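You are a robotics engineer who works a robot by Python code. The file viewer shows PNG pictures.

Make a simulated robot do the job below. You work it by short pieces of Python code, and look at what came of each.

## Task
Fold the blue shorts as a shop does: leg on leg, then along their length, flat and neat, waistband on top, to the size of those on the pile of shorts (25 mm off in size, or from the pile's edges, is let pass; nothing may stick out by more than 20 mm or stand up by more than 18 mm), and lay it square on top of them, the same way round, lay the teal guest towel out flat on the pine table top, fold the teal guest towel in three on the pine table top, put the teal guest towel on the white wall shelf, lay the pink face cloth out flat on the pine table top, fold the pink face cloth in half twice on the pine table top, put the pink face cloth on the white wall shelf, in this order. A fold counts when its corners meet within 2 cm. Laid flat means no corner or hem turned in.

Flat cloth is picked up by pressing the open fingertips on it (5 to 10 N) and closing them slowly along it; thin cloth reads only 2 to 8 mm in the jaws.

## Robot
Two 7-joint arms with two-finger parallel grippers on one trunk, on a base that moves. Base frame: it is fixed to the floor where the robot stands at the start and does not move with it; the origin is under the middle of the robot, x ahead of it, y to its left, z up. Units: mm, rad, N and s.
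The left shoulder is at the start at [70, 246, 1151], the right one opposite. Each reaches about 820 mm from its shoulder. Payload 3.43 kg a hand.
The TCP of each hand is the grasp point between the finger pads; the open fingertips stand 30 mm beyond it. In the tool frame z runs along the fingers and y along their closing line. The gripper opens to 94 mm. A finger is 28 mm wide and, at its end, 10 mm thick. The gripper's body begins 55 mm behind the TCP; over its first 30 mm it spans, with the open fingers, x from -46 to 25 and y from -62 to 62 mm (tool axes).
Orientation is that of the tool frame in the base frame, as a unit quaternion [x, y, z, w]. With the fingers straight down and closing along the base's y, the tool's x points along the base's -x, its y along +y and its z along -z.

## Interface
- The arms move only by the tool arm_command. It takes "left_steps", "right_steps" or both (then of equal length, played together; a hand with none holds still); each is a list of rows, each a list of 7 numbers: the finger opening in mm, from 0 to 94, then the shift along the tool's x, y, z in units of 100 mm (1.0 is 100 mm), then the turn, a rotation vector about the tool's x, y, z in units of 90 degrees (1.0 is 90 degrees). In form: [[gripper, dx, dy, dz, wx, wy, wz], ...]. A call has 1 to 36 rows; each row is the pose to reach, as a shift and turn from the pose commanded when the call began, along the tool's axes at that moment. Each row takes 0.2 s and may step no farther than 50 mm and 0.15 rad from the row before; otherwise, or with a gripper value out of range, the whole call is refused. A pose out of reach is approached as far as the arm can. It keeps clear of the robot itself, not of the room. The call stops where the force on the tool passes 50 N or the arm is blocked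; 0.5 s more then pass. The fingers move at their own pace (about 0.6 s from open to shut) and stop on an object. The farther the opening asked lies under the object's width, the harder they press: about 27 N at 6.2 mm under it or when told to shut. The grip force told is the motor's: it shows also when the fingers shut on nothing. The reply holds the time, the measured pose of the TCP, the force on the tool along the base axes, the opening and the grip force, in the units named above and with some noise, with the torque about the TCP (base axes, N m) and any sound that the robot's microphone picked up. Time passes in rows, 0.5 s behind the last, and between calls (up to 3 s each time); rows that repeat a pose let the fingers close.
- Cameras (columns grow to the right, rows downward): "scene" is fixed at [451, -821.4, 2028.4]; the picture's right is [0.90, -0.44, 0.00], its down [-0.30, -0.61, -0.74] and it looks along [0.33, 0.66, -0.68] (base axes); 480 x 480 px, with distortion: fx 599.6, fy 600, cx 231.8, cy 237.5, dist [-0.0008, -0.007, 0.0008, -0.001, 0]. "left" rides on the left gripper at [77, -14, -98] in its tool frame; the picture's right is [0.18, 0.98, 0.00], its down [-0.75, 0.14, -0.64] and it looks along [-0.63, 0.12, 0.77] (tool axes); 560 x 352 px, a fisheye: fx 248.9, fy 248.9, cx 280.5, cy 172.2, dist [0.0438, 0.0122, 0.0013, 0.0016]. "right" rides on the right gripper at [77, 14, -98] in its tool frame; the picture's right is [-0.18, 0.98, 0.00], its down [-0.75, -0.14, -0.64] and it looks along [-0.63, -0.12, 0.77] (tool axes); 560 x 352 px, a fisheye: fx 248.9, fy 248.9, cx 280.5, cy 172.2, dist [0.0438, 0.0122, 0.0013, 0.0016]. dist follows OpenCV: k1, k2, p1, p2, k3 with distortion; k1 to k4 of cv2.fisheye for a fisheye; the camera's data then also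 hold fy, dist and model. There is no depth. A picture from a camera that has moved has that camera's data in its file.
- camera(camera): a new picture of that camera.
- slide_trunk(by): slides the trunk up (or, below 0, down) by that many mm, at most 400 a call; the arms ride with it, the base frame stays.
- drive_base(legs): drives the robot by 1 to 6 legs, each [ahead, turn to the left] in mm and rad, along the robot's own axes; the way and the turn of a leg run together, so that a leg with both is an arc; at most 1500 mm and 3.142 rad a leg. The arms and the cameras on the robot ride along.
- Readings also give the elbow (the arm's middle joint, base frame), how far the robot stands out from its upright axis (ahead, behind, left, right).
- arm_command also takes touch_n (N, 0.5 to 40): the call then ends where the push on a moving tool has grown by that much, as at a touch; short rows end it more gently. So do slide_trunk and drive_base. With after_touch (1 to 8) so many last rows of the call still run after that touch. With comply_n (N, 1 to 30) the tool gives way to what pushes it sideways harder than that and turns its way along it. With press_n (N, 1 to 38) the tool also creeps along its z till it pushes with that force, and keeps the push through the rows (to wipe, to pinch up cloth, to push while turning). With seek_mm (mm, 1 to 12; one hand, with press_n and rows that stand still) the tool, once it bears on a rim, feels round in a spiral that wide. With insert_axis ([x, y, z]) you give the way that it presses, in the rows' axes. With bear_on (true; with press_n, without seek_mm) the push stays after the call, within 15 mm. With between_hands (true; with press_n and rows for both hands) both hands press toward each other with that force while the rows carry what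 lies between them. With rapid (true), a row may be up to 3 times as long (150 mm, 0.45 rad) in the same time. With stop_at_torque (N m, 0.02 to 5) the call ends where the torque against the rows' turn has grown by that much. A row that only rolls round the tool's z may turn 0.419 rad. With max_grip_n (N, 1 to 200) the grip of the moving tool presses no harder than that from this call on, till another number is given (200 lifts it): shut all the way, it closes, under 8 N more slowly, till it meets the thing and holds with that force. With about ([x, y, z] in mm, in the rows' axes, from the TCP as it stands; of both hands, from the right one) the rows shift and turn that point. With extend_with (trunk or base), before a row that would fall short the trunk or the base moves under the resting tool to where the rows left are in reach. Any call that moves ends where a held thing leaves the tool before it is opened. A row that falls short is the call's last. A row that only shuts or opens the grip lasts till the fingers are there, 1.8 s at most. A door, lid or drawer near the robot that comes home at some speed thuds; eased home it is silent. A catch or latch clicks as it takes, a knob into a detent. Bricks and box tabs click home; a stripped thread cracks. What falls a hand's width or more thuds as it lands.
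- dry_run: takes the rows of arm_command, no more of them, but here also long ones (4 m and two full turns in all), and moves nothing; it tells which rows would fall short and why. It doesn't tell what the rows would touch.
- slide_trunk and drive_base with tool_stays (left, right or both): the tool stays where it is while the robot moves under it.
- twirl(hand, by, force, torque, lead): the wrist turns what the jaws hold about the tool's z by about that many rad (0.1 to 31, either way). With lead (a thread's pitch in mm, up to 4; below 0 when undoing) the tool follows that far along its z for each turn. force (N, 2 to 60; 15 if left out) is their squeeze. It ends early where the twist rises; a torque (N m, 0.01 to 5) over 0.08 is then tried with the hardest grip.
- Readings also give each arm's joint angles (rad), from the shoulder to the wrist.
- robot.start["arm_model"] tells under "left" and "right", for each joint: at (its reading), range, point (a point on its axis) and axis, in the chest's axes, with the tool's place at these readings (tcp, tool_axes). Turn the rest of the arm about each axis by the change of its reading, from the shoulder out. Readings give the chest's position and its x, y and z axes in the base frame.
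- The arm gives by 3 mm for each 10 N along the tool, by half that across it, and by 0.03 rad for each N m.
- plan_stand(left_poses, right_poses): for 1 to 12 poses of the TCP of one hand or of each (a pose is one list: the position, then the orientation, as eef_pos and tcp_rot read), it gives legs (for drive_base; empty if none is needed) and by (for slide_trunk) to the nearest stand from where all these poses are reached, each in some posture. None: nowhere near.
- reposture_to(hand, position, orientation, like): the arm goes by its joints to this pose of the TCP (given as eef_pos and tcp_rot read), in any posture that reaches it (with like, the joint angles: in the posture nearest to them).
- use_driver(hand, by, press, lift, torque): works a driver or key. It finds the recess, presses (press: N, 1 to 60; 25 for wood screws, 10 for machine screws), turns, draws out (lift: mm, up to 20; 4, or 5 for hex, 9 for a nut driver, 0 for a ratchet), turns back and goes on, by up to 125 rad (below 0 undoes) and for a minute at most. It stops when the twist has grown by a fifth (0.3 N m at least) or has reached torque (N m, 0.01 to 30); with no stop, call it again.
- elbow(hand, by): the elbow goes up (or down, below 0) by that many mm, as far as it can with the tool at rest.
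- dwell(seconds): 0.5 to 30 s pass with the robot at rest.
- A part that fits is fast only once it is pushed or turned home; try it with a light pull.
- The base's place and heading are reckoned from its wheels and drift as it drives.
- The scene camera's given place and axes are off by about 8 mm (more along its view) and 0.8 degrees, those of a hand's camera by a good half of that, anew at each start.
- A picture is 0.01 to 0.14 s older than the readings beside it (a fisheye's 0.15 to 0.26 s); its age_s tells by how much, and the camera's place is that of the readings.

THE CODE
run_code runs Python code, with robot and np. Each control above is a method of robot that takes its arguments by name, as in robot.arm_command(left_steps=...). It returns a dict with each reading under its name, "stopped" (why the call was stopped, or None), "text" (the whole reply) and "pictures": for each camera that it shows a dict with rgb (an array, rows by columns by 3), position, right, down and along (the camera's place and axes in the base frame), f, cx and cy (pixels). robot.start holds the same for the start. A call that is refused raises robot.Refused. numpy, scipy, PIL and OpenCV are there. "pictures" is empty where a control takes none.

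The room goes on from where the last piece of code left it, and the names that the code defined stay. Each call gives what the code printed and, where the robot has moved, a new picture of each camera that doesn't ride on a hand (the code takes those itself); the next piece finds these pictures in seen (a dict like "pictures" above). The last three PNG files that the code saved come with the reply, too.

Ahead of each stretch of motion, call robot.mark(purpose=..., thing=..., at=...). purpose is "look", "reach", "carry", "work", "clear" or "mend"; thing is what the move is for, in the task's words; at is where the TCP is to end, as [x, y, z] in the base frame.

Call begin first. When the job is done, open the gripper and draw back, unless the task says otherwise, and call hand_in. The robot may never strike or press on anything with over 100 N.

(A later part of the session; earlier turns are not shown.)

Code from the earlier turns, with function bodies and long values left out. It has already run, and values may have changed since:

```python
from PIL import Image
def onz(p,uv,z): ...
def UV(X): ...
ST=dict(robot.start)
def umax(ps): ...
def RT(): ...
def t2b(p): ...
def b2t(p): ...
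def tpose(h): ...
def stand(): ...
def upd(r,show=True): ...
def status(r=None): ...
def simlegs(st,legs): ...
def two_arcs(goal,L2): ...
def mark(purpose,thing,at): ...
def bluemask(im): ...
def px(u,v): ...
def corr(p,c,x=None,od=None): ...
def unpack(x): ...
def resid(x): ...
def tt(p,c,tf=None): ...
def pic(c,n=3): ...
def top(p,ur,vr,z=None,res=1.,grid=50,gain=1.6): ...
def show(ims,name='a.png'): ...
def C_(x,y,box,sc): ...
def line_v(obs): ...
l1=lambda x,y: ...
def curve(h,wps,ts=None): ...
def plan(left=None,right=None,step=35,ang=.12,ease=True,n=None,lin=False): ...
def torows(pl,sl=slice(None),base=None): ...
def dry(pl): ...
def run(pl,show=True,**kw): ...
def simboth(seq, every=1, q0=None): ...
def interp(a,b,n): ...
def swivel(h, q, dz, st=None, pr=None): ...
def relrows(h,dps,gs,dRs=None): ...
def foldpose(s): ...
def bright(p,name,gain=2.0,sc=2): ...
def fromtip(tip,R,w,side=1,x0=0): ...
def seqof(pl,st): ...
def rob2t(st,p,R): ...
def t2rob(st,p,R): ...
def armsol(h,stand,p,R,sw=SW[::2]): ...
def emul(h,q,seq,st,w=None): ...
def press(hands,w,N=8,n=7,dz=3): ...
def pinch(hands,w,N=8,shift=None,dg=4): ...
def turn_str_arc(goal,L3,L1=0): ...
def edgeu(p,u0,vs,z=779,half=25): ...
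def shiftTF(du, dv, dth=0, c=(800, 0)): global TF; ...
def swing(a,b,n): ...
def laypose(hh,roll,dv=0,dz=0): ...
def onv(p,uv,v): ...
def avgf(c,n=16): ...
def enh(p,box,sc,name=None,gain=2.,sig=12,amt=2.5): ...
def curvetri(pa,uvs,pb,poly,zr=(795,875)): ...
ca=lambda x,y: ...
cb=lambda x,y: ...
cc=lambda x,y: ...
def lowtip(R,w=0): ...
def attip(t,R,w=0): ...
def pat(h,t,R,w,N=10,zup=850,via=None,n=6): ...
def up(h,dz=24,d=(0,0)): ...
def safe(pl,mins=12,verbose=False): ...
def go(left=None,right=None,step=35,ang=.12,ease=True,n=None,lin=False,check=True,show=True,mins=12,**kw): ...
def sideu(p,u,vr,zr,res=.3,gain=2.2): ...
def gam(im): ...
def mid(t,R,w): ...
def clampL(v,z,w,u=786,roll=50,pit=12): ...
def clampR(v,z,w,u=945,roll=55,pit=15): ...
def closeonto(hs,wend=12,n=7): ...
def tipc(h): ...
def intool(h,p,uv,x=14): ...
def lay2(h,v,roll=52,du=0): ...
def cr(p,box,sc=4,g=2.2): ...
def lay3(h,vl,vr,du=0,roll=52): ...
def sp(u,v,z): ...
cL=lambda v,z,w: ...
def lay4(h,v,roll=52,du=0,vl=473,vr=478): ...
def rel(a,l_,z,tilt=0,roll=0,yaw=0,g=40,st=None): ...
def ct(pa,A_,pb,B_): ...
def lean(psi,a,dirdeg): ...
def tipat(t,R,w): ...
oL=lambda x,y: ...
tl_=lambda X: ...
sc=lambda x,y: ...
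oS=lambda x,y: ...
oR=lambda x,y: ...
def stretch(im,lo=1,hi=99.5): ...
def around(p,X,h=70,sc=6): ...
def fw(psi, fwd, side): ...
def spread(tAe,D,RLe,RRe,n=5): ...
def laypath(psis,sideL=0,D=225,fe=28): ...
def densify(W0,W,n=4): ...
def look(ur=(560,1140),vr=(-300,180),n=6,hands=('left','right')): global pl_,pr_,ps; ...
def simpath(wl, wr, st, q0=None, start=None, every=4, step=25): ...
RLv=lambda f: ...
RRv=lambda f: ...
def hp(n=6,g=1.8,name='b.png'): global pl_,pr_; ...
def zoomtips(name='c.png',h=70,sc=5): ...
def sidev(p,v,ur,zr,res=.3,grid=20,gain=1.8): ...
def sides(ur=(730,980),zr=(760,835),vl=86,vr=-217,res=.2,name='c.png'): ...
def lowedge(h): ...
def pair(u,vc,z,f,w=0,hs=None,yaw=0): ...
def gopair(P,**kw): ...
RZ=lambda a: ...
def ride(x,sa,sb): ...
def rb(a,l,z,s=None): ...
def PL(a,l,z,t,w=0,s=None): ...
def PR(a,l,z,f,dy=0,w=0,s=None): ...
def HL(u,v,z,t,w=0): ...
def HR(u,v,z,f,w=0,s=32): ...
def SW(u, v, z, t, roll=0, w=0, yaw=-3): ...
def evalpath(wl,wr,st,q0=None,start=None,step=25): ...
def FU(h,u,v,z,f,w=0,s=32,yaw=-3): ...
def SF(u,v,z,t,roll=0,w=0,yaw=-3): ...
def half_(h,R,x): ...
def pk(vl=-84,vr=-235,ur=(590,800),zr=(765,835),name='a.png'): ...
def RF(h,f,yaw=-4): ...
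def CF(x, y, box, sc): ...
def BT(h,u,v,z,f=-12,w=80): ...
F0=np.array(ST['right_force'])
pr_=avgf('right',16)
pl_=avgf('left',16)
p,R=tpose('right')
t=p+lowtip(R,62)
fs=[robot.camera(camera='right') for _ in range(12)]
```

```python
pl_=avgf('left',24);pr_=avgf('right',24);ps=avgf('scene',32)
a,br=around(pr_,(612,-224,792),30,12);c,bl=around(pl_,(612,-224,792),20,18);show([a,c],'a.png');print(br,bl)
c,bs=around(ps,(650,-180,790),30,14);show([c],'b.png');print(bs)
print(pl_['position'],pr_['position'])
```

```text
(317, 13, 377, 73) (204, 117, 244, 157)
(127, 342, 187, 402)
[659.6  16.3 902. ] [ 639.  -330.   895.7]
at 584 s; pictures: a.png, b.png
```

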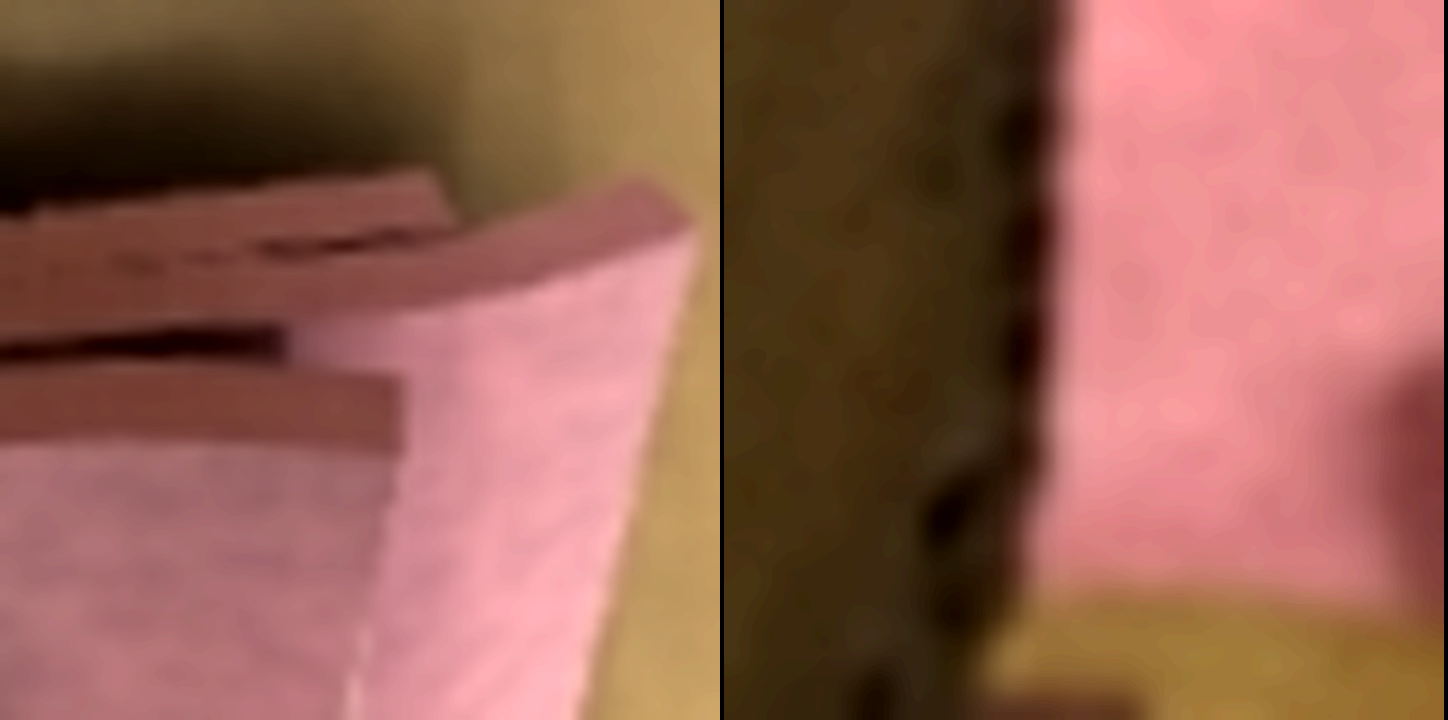

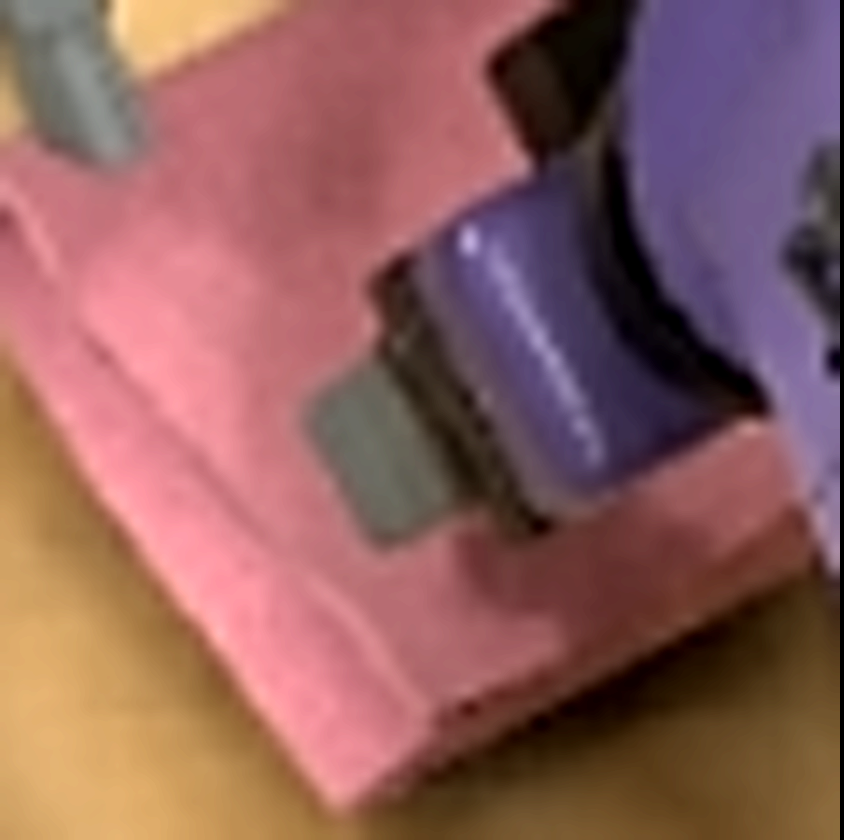

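```python
for n,px,zs in(('P3',(668,205),(786,788,790)),('P2',(440,200),(784,785,786)),('P4',(403,412),(796,798,800))):
    print(n,[onz(pr_,C_(*px,br,12),z)[0].round(1).tolist() for z in zs])
print('scene P3',onz(ps,C_(343,808,bs,14),789),'P4',onz(ps,C_(432,715,bs,14),799))
```

```text
P3 [[595.1, -225.2, 786.0], [595.9, -227.1, 788.0], [596.7, -229.0, 790.0]]
P2 [[606.0, -226.4, 784.0], [606.3, -227.4, 785.0], [606.6, -228.3, 786.0]]
P4 [[611.5, -224.8, 796.0], [612.1, -227.0, 798.0], [612.6, -229.1, 800.0]]
scene P3 [[ 593.  -229.1  789. ]] P4 [[ 611.6 -230.8  799. ]]
at 584 s; pictures: none, as the robot has not moved
```

```python
L=FU('left',657,-104,800,0,62,yaw=-5)
mark('mend','pink face cloth',BT('right',655,-213,796)[0])
go(left=[FU('left',659,-104,812,0,62,yaw=-5),FU('left',657,-104,792,0,62,yaw=-5)],right=[BT('right',672,-215,810,-10,62),BT('right',666,-215,795.3,-10,62)],step=10,show=False,check=False)
print(ST['left_force'],ST['right_force'],lowedge('left'),tpose('right')[0]+lowtip(tpose('right')[1],62))
upd(robot.arm_command(right_steps=relrows('right',[(-2,.2,0),(-5,.5,0),(-8,.8,0),(-10,1,0)],[62]*4)),False);print(ST['right_force'])
go(right=[BT('right',656,-214,807,-10,62),FU('right',648,-209,816,-2,62,yaw=-5)],step=12,check=False)
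hp(10);pk()
```

```text
[0.0, 0.6, 2.6] [1.0, -0.6, 1.4] [ 657.3 -103.5  793. ] [ 665.5 -214.9  795.7]
[0.9, 0.3, 1.3]
extra {"right joints allow a turn about the tool's z of": [5.061, -2.793]}
L [657.8 -99.7 825.7] z [-0.05, -0.53, -0.85] y [1.0, -0.09, 0.0] F [-0.   0.9  2.7] w 62.4 g 0.0 elb [ 554.  309. 1052.] q [ 1.4  0.9  1.4  2.1 -1.3 -1.  -0.2]
R [ 648.7 -213.1  848.3] z [0.01, 0.53, -0.85] y [-1.0, 0.08, 0.04] F [-0.1 -0.1 -0.3] w 62.3 g 0.0 elb [ 483. -584. 1124.] q [ 1.8  0.9  1.1  2.1 -1.  -0.9 -0.3]
stand [ 247.3 -118.3   -4.9 1089.2] t 587.8
at 588 s; pictures: scene, b.png, a.png
```

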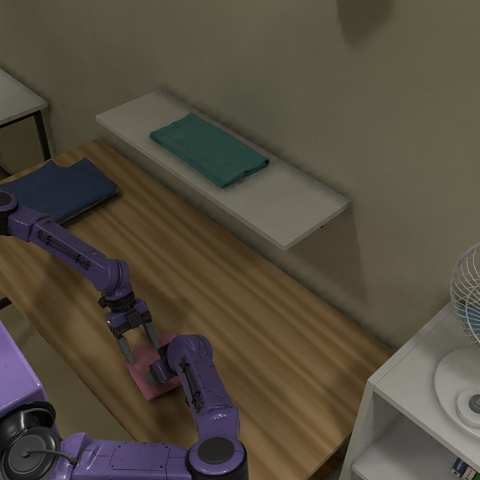

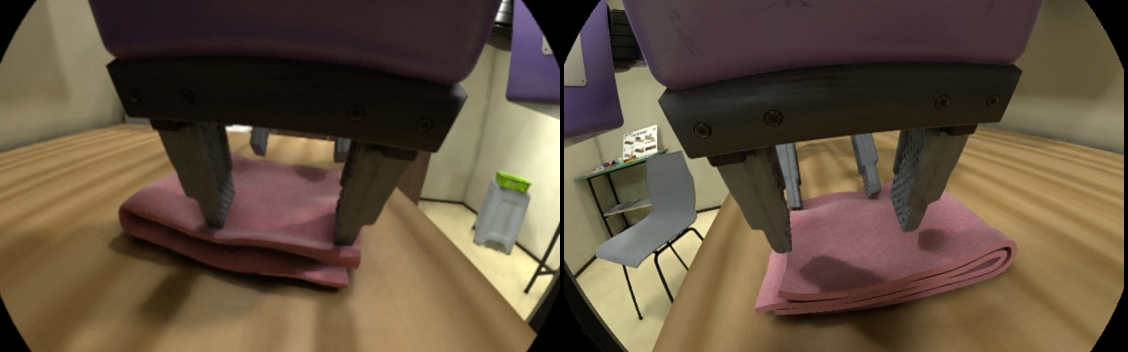

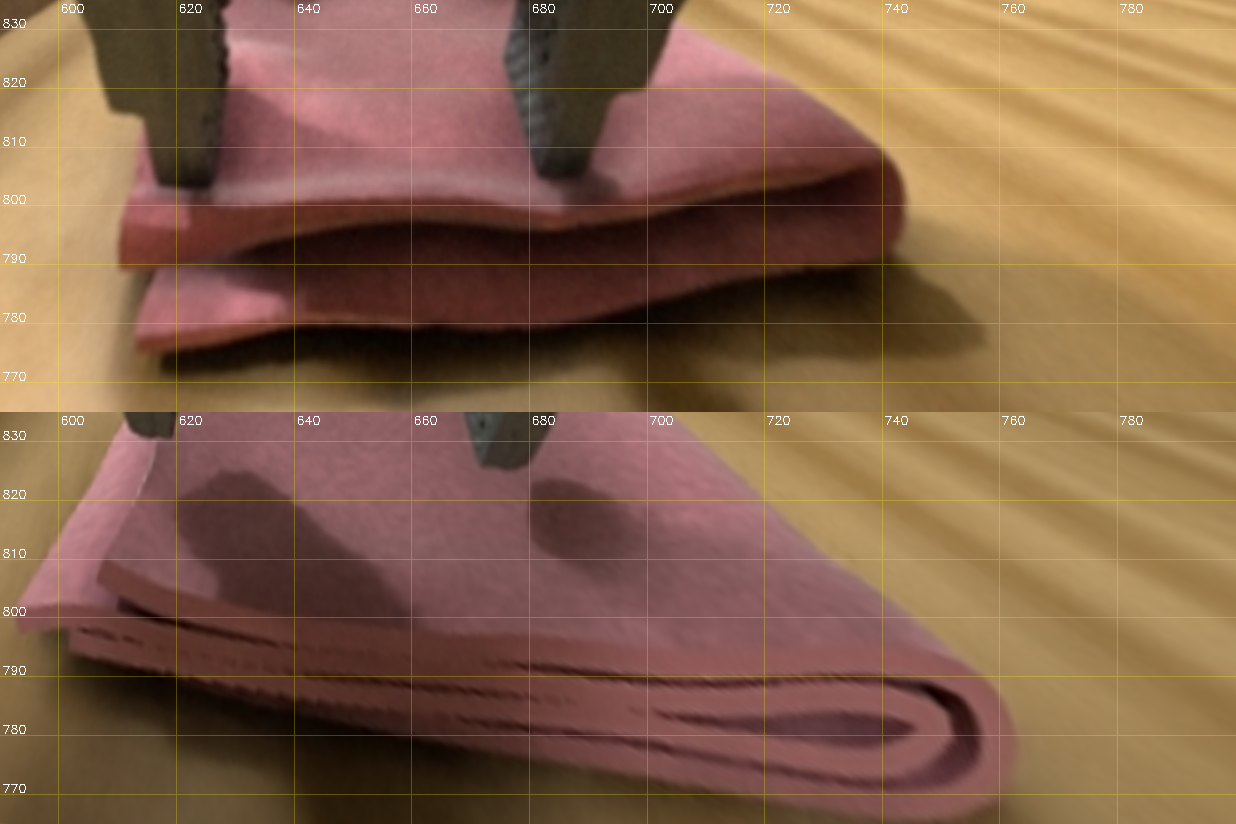

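```python
mark('mend','pink face cloth',BT('right',622,-209,798)[0])
go(right=[BT('right',715,-222,818,-8,62),BT('right',746,-228,812,-10,62),BT('right',744,-228,798.5,-10,62),BT('right',715,-223,798.3,-10,62),BT('right',660,-215,797.6,-10,62),BT('right',622,-209,797.6,-10,62),BT('right',622,-209,808,-10,62),FU('right',643,-207,816,-2,62,yaw=-7)],step=14)
hp(10);pk(vr=-232,ur=(570,780))
```

```text
safe {'right': {'table': 84}} gap 91 Eend {'right': array([ 486., -586., 1130.])}
dry 24 every row is in reach
extra {"right joints allow a turn about the tool's z of": [5.061, -2.793]}
L [657.5 -99.7 825.6] z [-0.05, -0.53, -0.85] y [1.0, -0.09, -0.0] F [-0.5  0.5  2. ] w 62.4 g 0.1 elb [ 554.  310. 1054.] q [ 1.4  0.9  1.4  2.1 -1.3 -1.  -0.2]
R [ 643.3 -211.1  848.6] z [0.04, 0.53, -0.85] y [-0.99, 0.12, 0.04] F [-0.2 -0.5 -0.2] w 62.3 g 0.0 elb [ 480. -586. 1124.] q [ 1.8  0.9  1.1  2.1 -1.1 -0.8 -0.2]
stand [ 247.3 -118.3   -4.9 1091.8] t 593.1
at 593 s; pictures: scene, b.png, a.png
```

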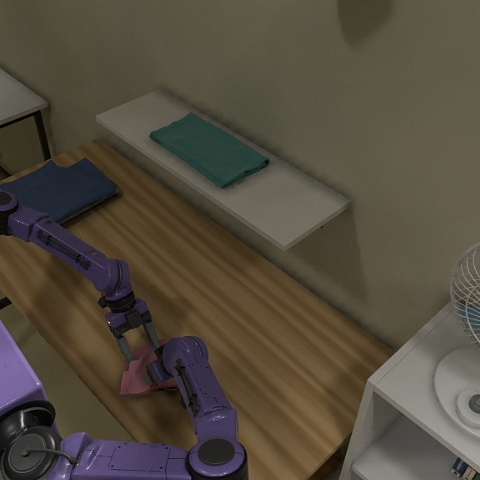

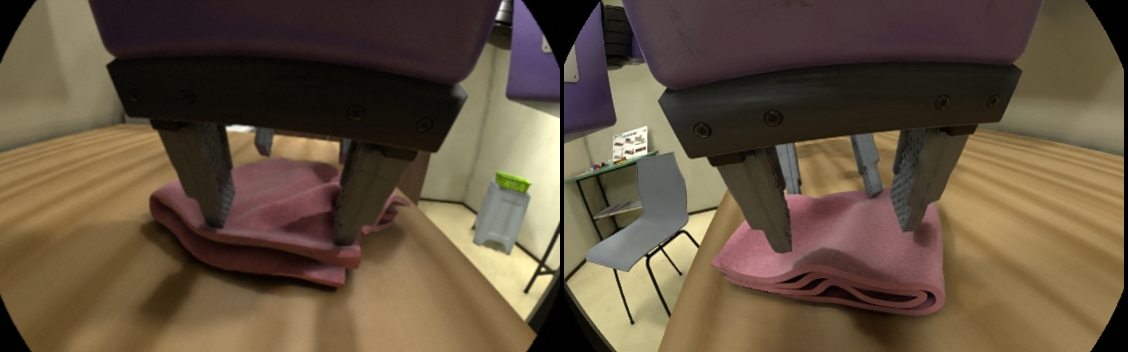

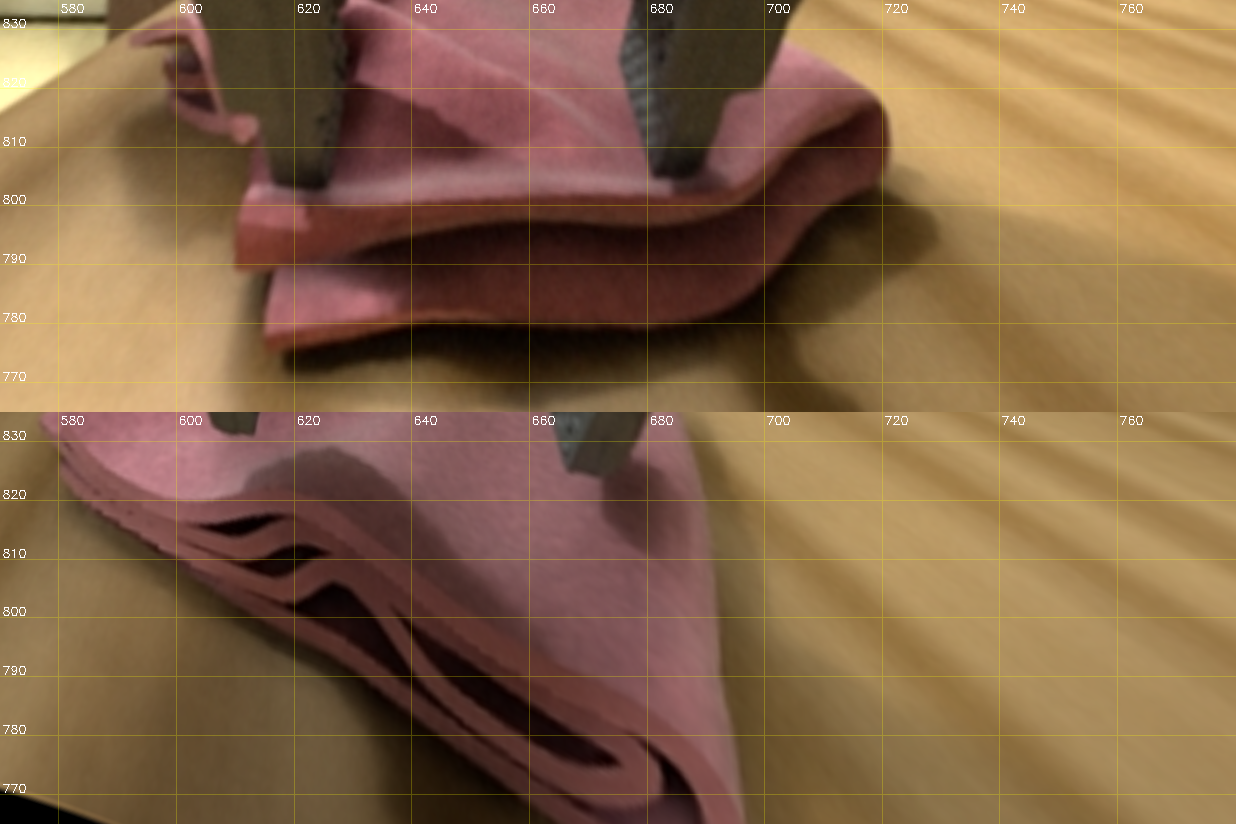

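```python
mark('mend','pink face cloth',FU('left',657,-95,830,0)[0])
go(left=[FU('left',657,-103,806,0,62,yaw=-5),FU('left',655,-92,830,0,62,yaw=-8)],step=12,check=False)
ps=avgf('scene',24);hp(16)
Image.fromarray(enh(pr_,(150,10,440,185),5,None,1.7,10,1.2)[::-1,::-1]).save('a.png')
Image.fromarray(enh(pl_,(120,10,440,200),4,None,1.8,10,1.2)[::-1,::-1]).save('b.png')
show([top(ps,(500,800),(-320,-20),z=790,res=.6),top(pl_,(500,800),(-320,-20),z=790,res=.6),top(pr_,(500,800),(-320,-20),z=790,res=.6)],'c.png')
```

```text
extra {"left joints allow a turn about the tool's z of": [2.793, -5.061]}
L [655.  -88.1 862.1] z [-0.07, -0.53, -0.85] y [0.99, -0.14, 0.0] F [-0.3 -0.2 -0.3] w 62.6 g 0.1 elb [ 546.  321. 1067.] q [ 1.5  0.9  1.5  2.1 -1.2 -1.1 -0.2]
R [ 643.4 -211.   848.5] z [0.03, 0.53, -0.85] y [-0.99, 0.12, 0.04] F [-0.1 -0.8  0.1] w 62.3 g 0.0 elb [ 480. -586. 1125.] q [ 1.8  0.9  1.1  2.1 -1.1 -0.8 -0.2]
stand [ 247.3 -118.3   -4.9 1092.4] t 594.4
at 594 s; pictures: scene, a.png, b.png, c.png
```

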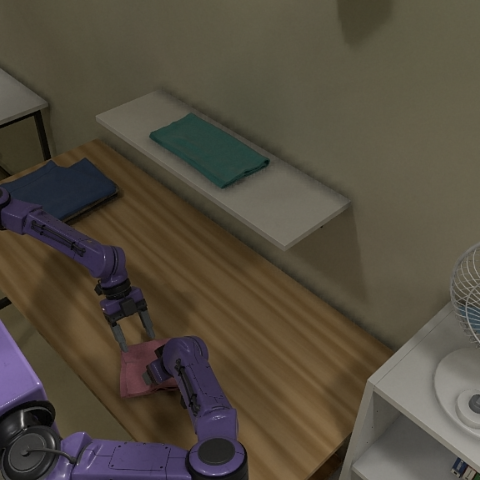

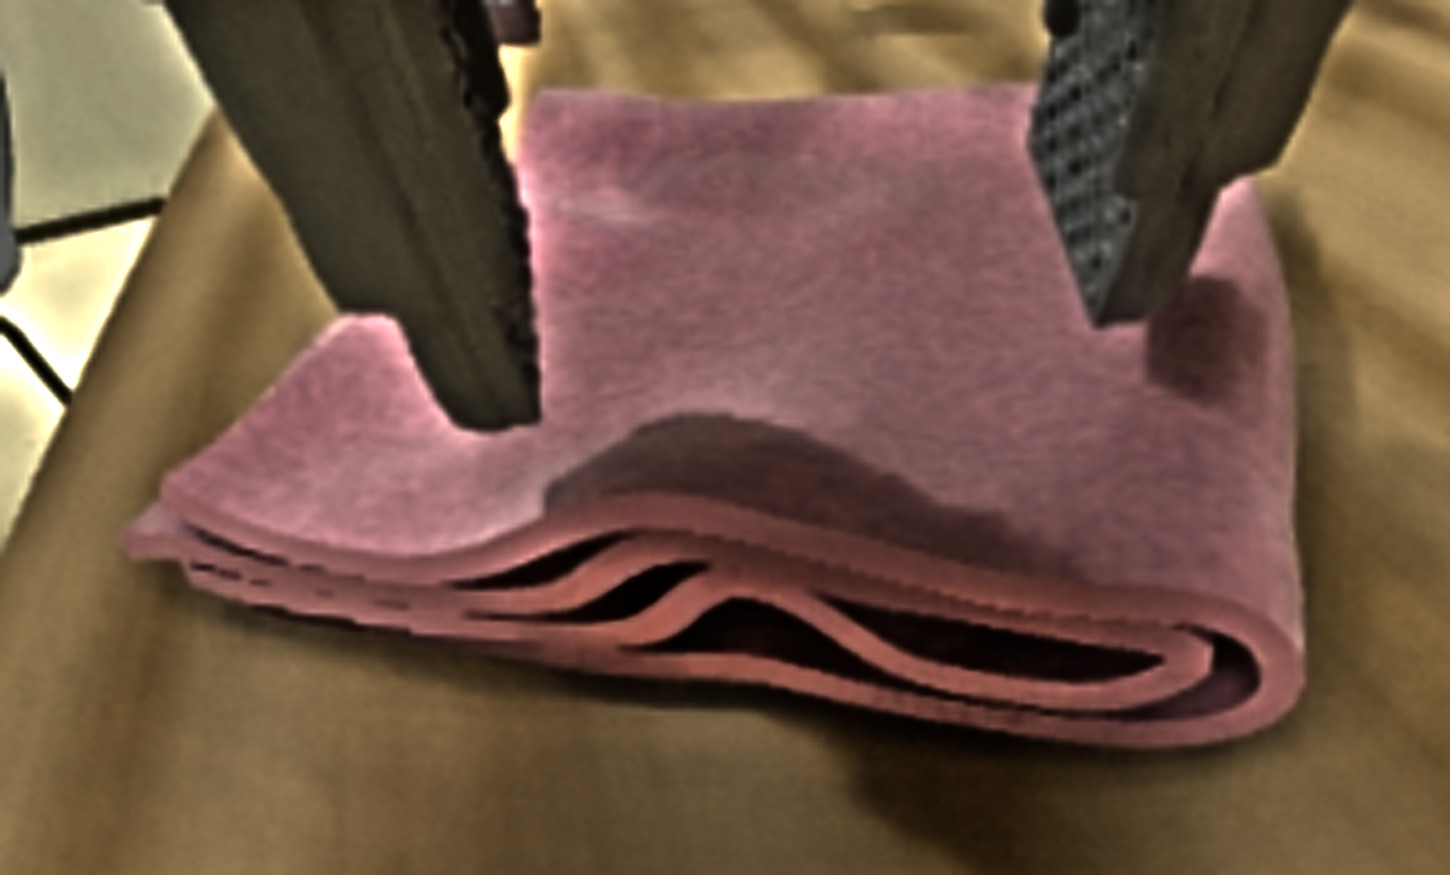

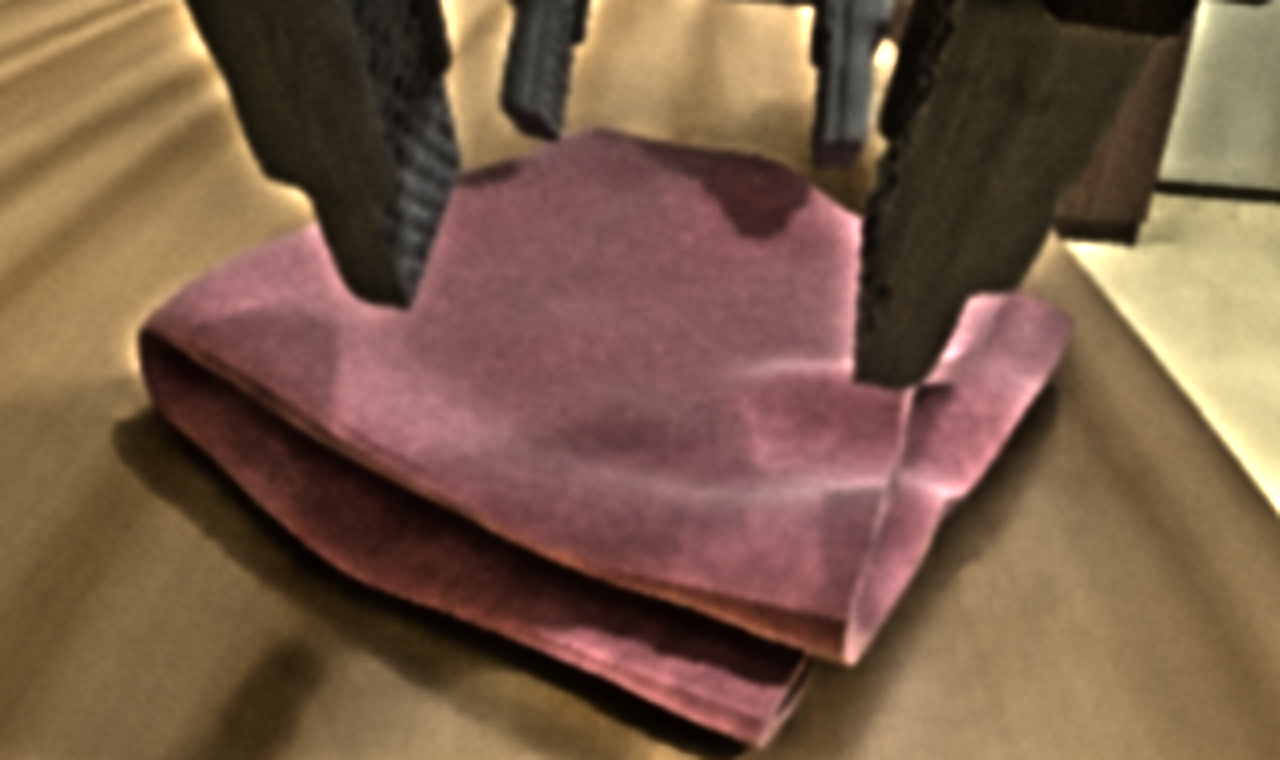

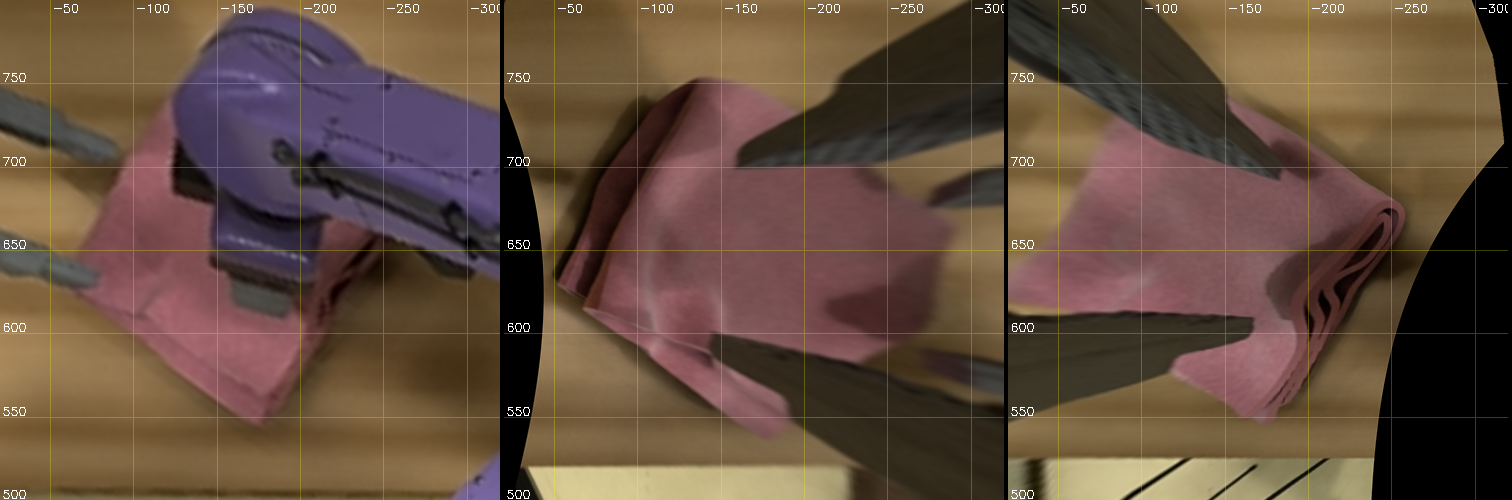

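```python
ya=-34;ea=RZ(ya).apply([1,0,0]);eb=RZ(ya).apply([0,1,0]);O=np.array([547,-176,0.])
def PK(h,a,b,z,f=0,w=0): x=O+a*ea+b*eb;return FU(h,x[0],x[1],z,f,w,yaw=ya)
def PA(h,a,b,z,f,w):
    # near finger's inner low corner at (a,b,z)
    return fromtip(O+a*ea+b*eb+[0,0,z],RF(h,f,ya),w,-1 if h=='left' else 1,14)
WL=[PK('left',46,115,822,0,62),PK('left',44,114,812,0,62),PK('left',44,113,805,0,62),PK('left',44,113,800,0,62),PK('left',44,113,796,0,62)]
WR=[PA('right',24,18,822,10,56),PA('right',22,19,803,18,56),PA('right',22,19,795,20,56),PA('right',22,19,794,10,59),PA('right',22,19,793.5,0,63)]
print(evalpath(WL,WR,stand())[0])
mark('mend','pink face cloth',WR[-1][0])
go(left=WL,right=WR,step=14,ang=.09)
hp(12)
Image.fromarray(enh(pr_,(100,30,440,185),4,None,1.7,10,1.2)[::-1,::-1]).save('a.png')
Image.fromarray(enh(pl_,(130,30,470,185),4,None,1.8,10,1.2)[::-1,::-1]).save('c.png')
```

```text
{'gap': 79, 'mgL': np.float64(0.41), 'mgR': np.float64(0.01), 'err': 4, 'shelf': 191}
safe {'left': {'table': 74}, 'right': {'table': 71}} gap 79 Eend {'left': array([ 574.,  284., 1045.]), 'right': array([ 459., -600., 1021.])}
dry 15 every row is in reach
extra {"left joints allow a turn about the tool's z of": [2.443, -5.236], "right joints allow a turn about the tool's z of": [2.094, -5.061]}
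L [ 649.1 -103.   829.1] z [-0.3, -0.44, -0.85] y [0.83, -0.56, -0.0] F [-0.1  0.4  0.5] w 62.6 g 0.1 elb [ 571.  284. 1044.] q [ 1.4  0.8  1.5  1.9 -0.9 -1.3 -0.7]
R [ 599.3 -193.8  827.2] z [0.3, 0.44, -0.85] y [-0.83, 0.56, -0.01] F [-1.3  0.7  2.5] w 62.2 g 0.1 elb [ 492. -574. 1136.] q [ 1.8  0.8  0.9  2.4 -2.  -0.8  1. ]
stand [ 247.3 -118.3   -4.9 1092.7] t 597.8
at 598 s; pictures: scene, b.png, a.png, c.png
```

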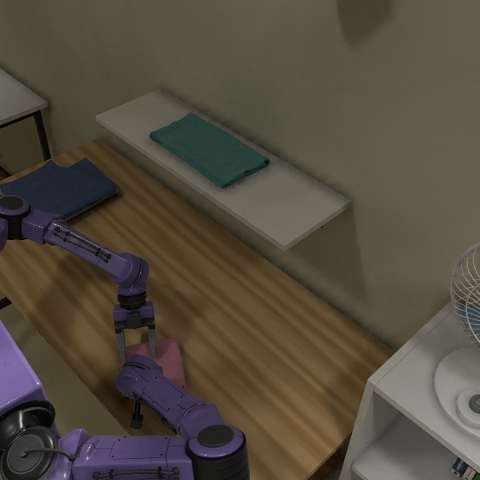

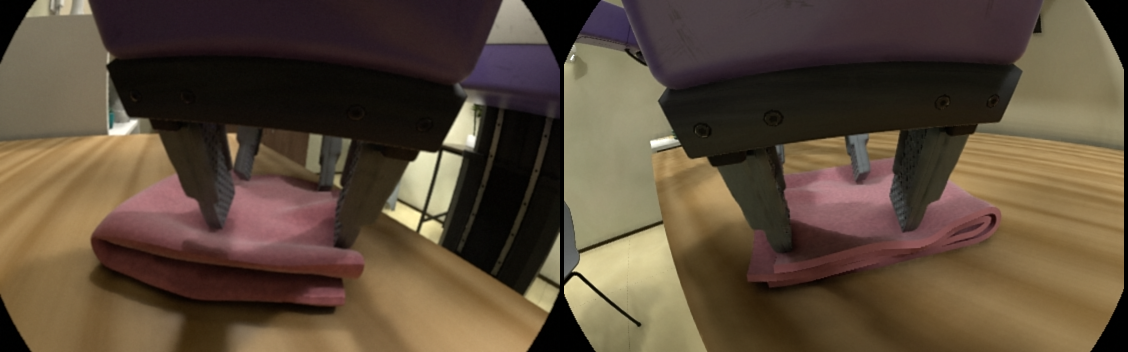

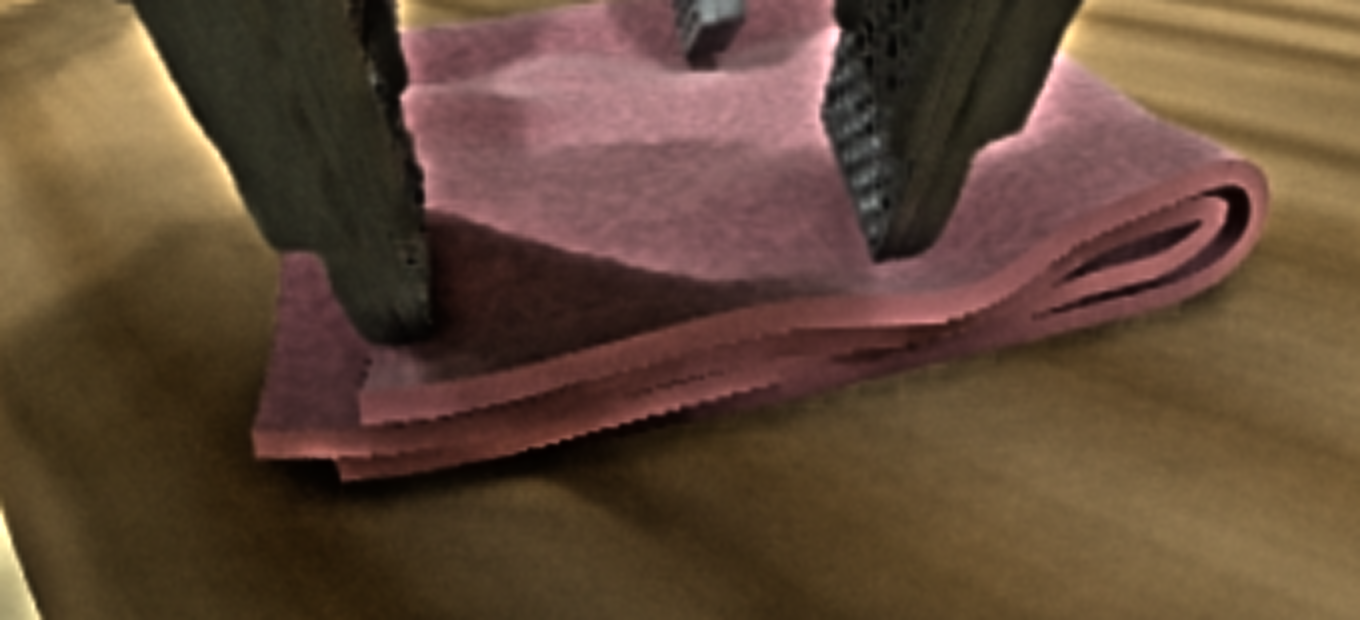

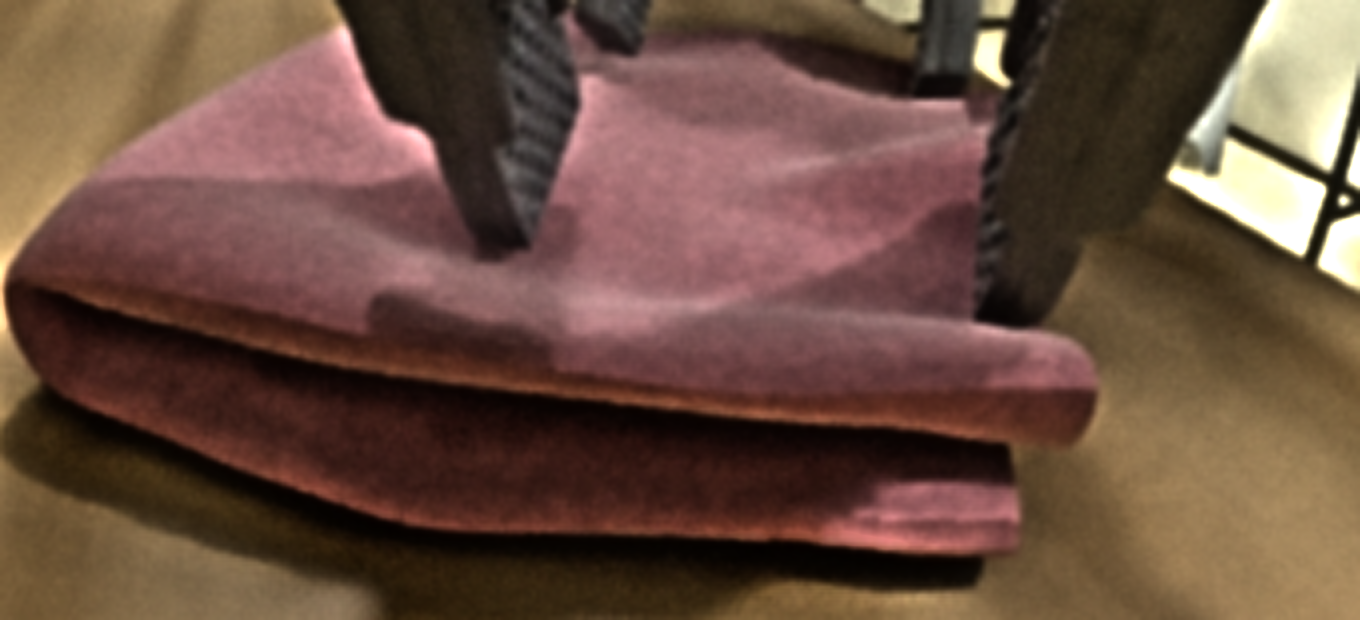

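```python
mark('reach','pink face cloth',PK('right',72,19,790)[0])
press(['left','right'],62,8,n=5)
pinch(['left','right'],62,8,shift={'left':21*ea+3*eb,'right':21*ea-3*eb},dg=6)
hp(10);zoomtips(h=80,sc=4);print(lowedge('left'),lowedge('right'))
```

```text
extra {'left_mean force': [0.84, 2.37, 5.44], 'right_mean force': [-0.79, -1.79, 5.86], "left joints allow a turn about the tool's z of": [2.443, -5.236], "right joints allow a turn about the tool's z of": [2.094, -5.061]}
L [ 648.  -105.3  823.5] z [-0.29, -0.44, -0.85] y [0.83, -0.56, 0.0] F [1.5 2.4 5.8] w 62.4 g 0.0 elb [ 573.  281. 1042.] q [ 1.4  0.8  1.5  1.9 -0.9 -1.3 -0.7]
R [ 599.4 -193.2  824.4] z [0.3, 0.44, -0.85] y [-0.83, 0.56, -0.01] F [-1.4 -1.9  7. ] w 62.2 g 0.0 elb [ 493. -573. 1134.] q [ 1.8  0.8  0.9  2.4 -2.  -0.8  1. ]
stand [ 247.3 -118.3   -4.9 1092.7] t 599.1
extra {'left_mean force': [-3.77, -1.02, 10.74], 'right_mean force': [-3.37, 3.53, 10.4], "left joints allow a turn about the tool's z of": [2.443, -5.236], "right joints allow a turn about the tool's z of": [2.269, -4.887]}
L [ 662.8 -116.4  822.9] z [-0.3, -0.44, -0.84] y [0.83, -0.56, 0.0] F [-3.7  0.2 10.5] w 18.2 g 24.9 elb [ 581.  267. 1041.] q [ 1.4  0.7  1.5  1.8 -0.9 -1.3 -0.7]
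R [ 614.7 -204.1  824.3] z [0.3, 0.44, -0.85] y [-0.83, 0.55, -0.0] F [-2.6  4.1 10.5] w 18.1 g 24.8 elb [ 486. -578. 1138.] q [ 1.9  0.8  0.9  2.3 -2.  -0.7  0.9]
stand [ 247.3 -118.3   -4.9 1092.7] t 601.9
[ 660.4 -120.   790.1] [ 617.1 -200.7  791.5]
at 602 s; pictures: scene, b.png, c.png
```

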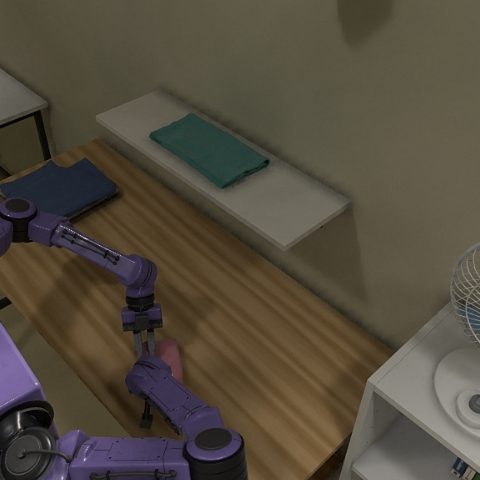

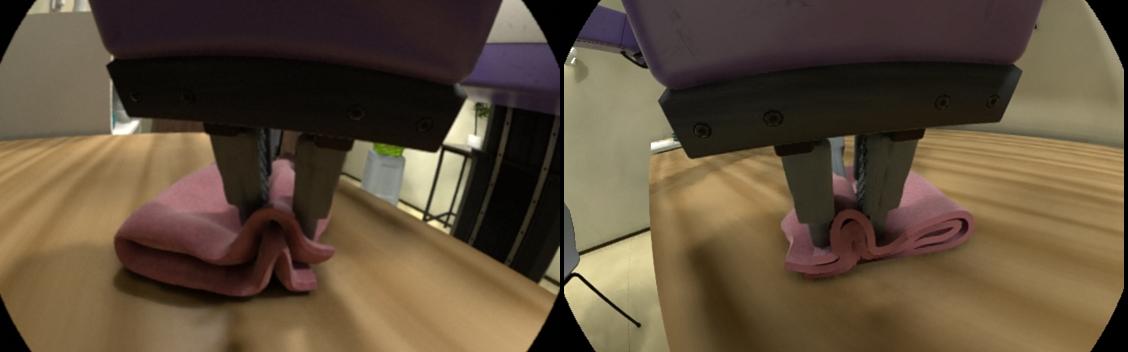

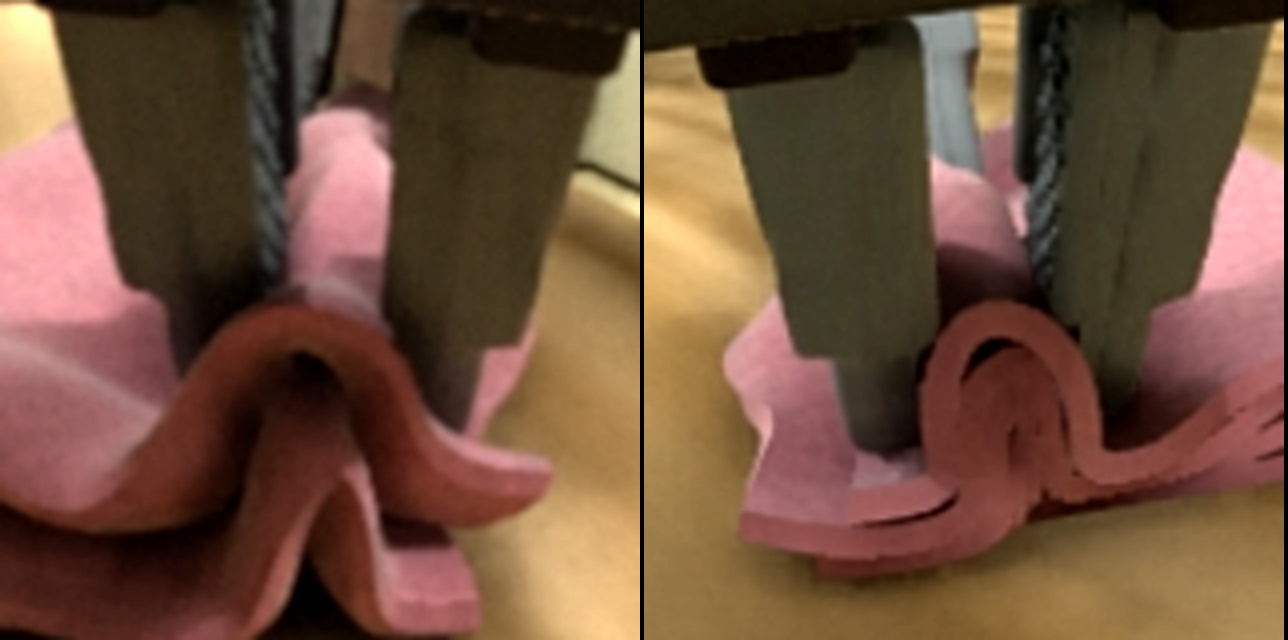

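```python
a,b=lowedge('left'),lowedge('right');half=np.linalg.norm(a-b)/2;c0=(a+b)/2;y0=np.degrees(np.arctan2(-(a-b)[0],(a-b)[1]));print(half,c0,y0)
dyaw=ya-y0   # hands' yaw against the line between them
def pair(u,vc,z,f,w=0,hs=None,yaw=0):
    hs=half if hs is None else hs;d=RZ(yaw-dyaw).apply([0,hs,0]);c=np.array([u,vc,z],float)
    return mid(c+d,RZ(yaw)*RLv(f),w),mid(c-d,RZ(yaw)*RRv(f),w)
mark('carry','pink face cloth',pair(1040,-205,1152,0)[1][0])
gopair([(c0[0],c0[1],806,0,0,None,-34),(c0[0]+6,c0[1]-10,850,0,0,None,-28),(660,-215,930,3,0,None,-12),(670,-240,1010,8,0,None,-5)],step=24)
hp(8);zoomtips(h=110,sc=3)
s=stand();x=simlegs(s,[[158,.085]]);s1=(x[0],x[1],x[2],1250);print(s1)
a0=tuple(ride(tpose(h),s,s1) for h in('left','right'));print([y[0].round() for y in a0])
P=[(840,-205,1235,25),(900,-205,1250,32),(1010,-205,1250,32),(1095,-205,1228,28),(1065,-205,1195,14),(1035,-205,1175,-10),(1043,-205,1152,-2),(1020,-205,1185,0)]
W=[pair(*x) for x in P];print(evalpath([x[0] for x in W],[x[1] for x in W],s1,start=a0)[:2])
```

```text
45.796777397652754 [ 638.8 -160.3  790.8] -28.241363285765654
safe {'left': {'table': 71}, 'right': {'table': 72}} gap 77 Eend {'left': array([ 592.,  241., 1168.]), 'right': array([ 400., -627., 1180.])}
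dry 13 every row is in reach
extra {"left joints allow a turn about the tool's z of": [3.491, -4.363], "right joints allow a turn about the tool's z of": [4.189, -2.793]}
L [ 668.6 -191.5 1037.4] z [0.07, -0.53, -0.85] y [0.99, -0.09, 0.14] F [-0.5 -0.6 -0.9] w 17.1 g 21.3 elb [ 591.  237. 1166.] q [ 1.9  0.6  1.6  1.9 -0.9 -1.3  0.1]
R [ 668.1 -290.2 1038.5] z [0.17, 0.51, -0.84] y [-0.99, 0.1, -0.13] F [-0.3 -0.1 -1.1] w 16.9 g 22.8 elb [ 397. -622. 1184.] q [ 2.3  1.1  1.1  2.1 -0.6 -1.3 -0.4]
stand [ 247.3 -118.3   -4.9 1093.1] t 605.1
(np.float64(405.0652956930475), np.float64(-125.08709704061704), np.float64(-0.02537267902919557), 1250)
[array([ 831., -162., 1194.]), array([ 839., -261., 1195.])]
({'gap': 76, 'mgL': np.float64(0.28), 'mgR': np.float64(0.28), 'err': 0, 'shelf': 60}, {'left': array([ 1.7,  0.2,  1.7,  0.9, -0.6, -1.7, -0.3]), 'right': array([ 2. ,  0.5,  1.3,  1.1, -0.2, -1.6, -0.6])})
at 607 s; pictures: scene, b.png, c.png
```

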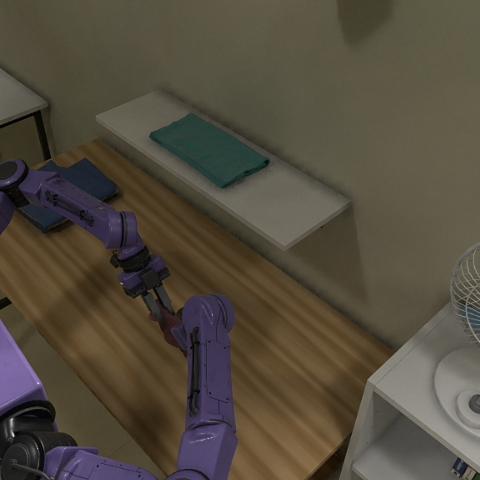

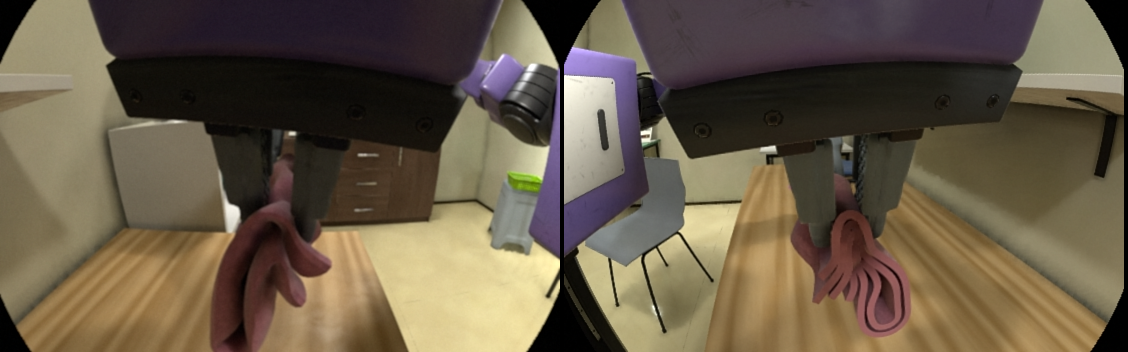

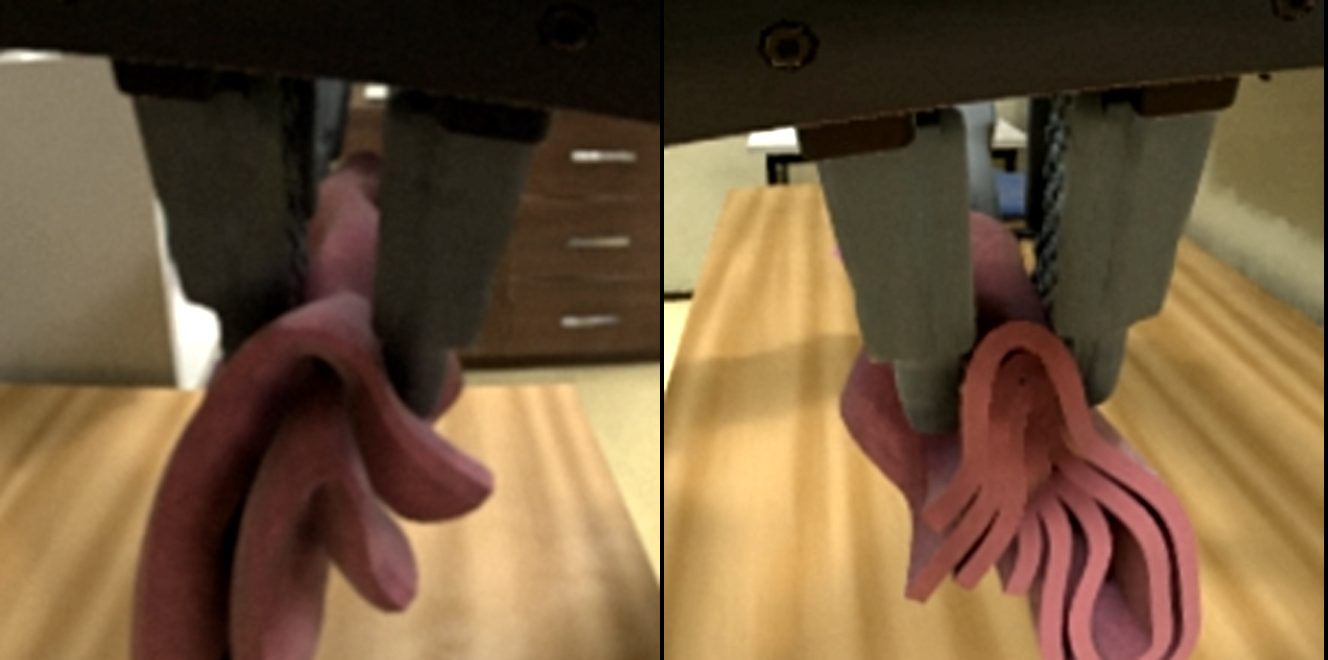

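```python
upd(robot.slide_trunk(by=157),False)
upd(robot.drive_base(legs=[[158,.085]]),False);print(ST['stopped'])
gopair([(845,-208,1215,20),(900,-205,1245,30),(975,-205,1245,30)],step=28,mins=10)
ps=avgf('scene',12);hp(10)
show([top(pl_,(880,1180),(-400,50),z=1137,res=.7),top(pr_,(880,1180),(-400,50),z=1137,res=.7)],'c.png')
show([top(ps,(880,1180),(-400,50),z=1137,res=.7)],'a.png')
```

```text
None
safe {'left': {}, 'right': {}} gap 75 Eend {'left': array([ 722.,  235., 1335.]), 'right': array([ 638., -579., 1360.])}
dry 8 every row is in reach
extra {"left joints allow a turn about the tool's z of": [2.967, -4.712], "right joints allow a turn about the tool's z of": [4.887, -2.618]}
L [ 954.4 -155.5 1272.6] z [0.42, -0.53, -0.74] y [0.87, -0.0, 0.49] F [-0.7 -0.5 -1. ] w 16.5 g 20.5 elb [ 722.  235. 1335.] q [ 1.9  0.5  1.7  1.6 -1.1 -1.3 -0.2]
R [ 963.5 -254.2 1272.8] z [0.42, 0.53, -0.73] y [-0.87, -0.0, -0.5] F [-0.7 -0.4 -0.7] w 16.4 g 21.5 elb [ 638. -579. 1360.] q [ 2.2  0.9  1.3  1.8 -0.8 -1.1 -0.6]
stand [ 398.1 -123.5    0.1 1249.7] t 614.4
at 614 s; pictures: scene, b.png, c.png, a.png
```

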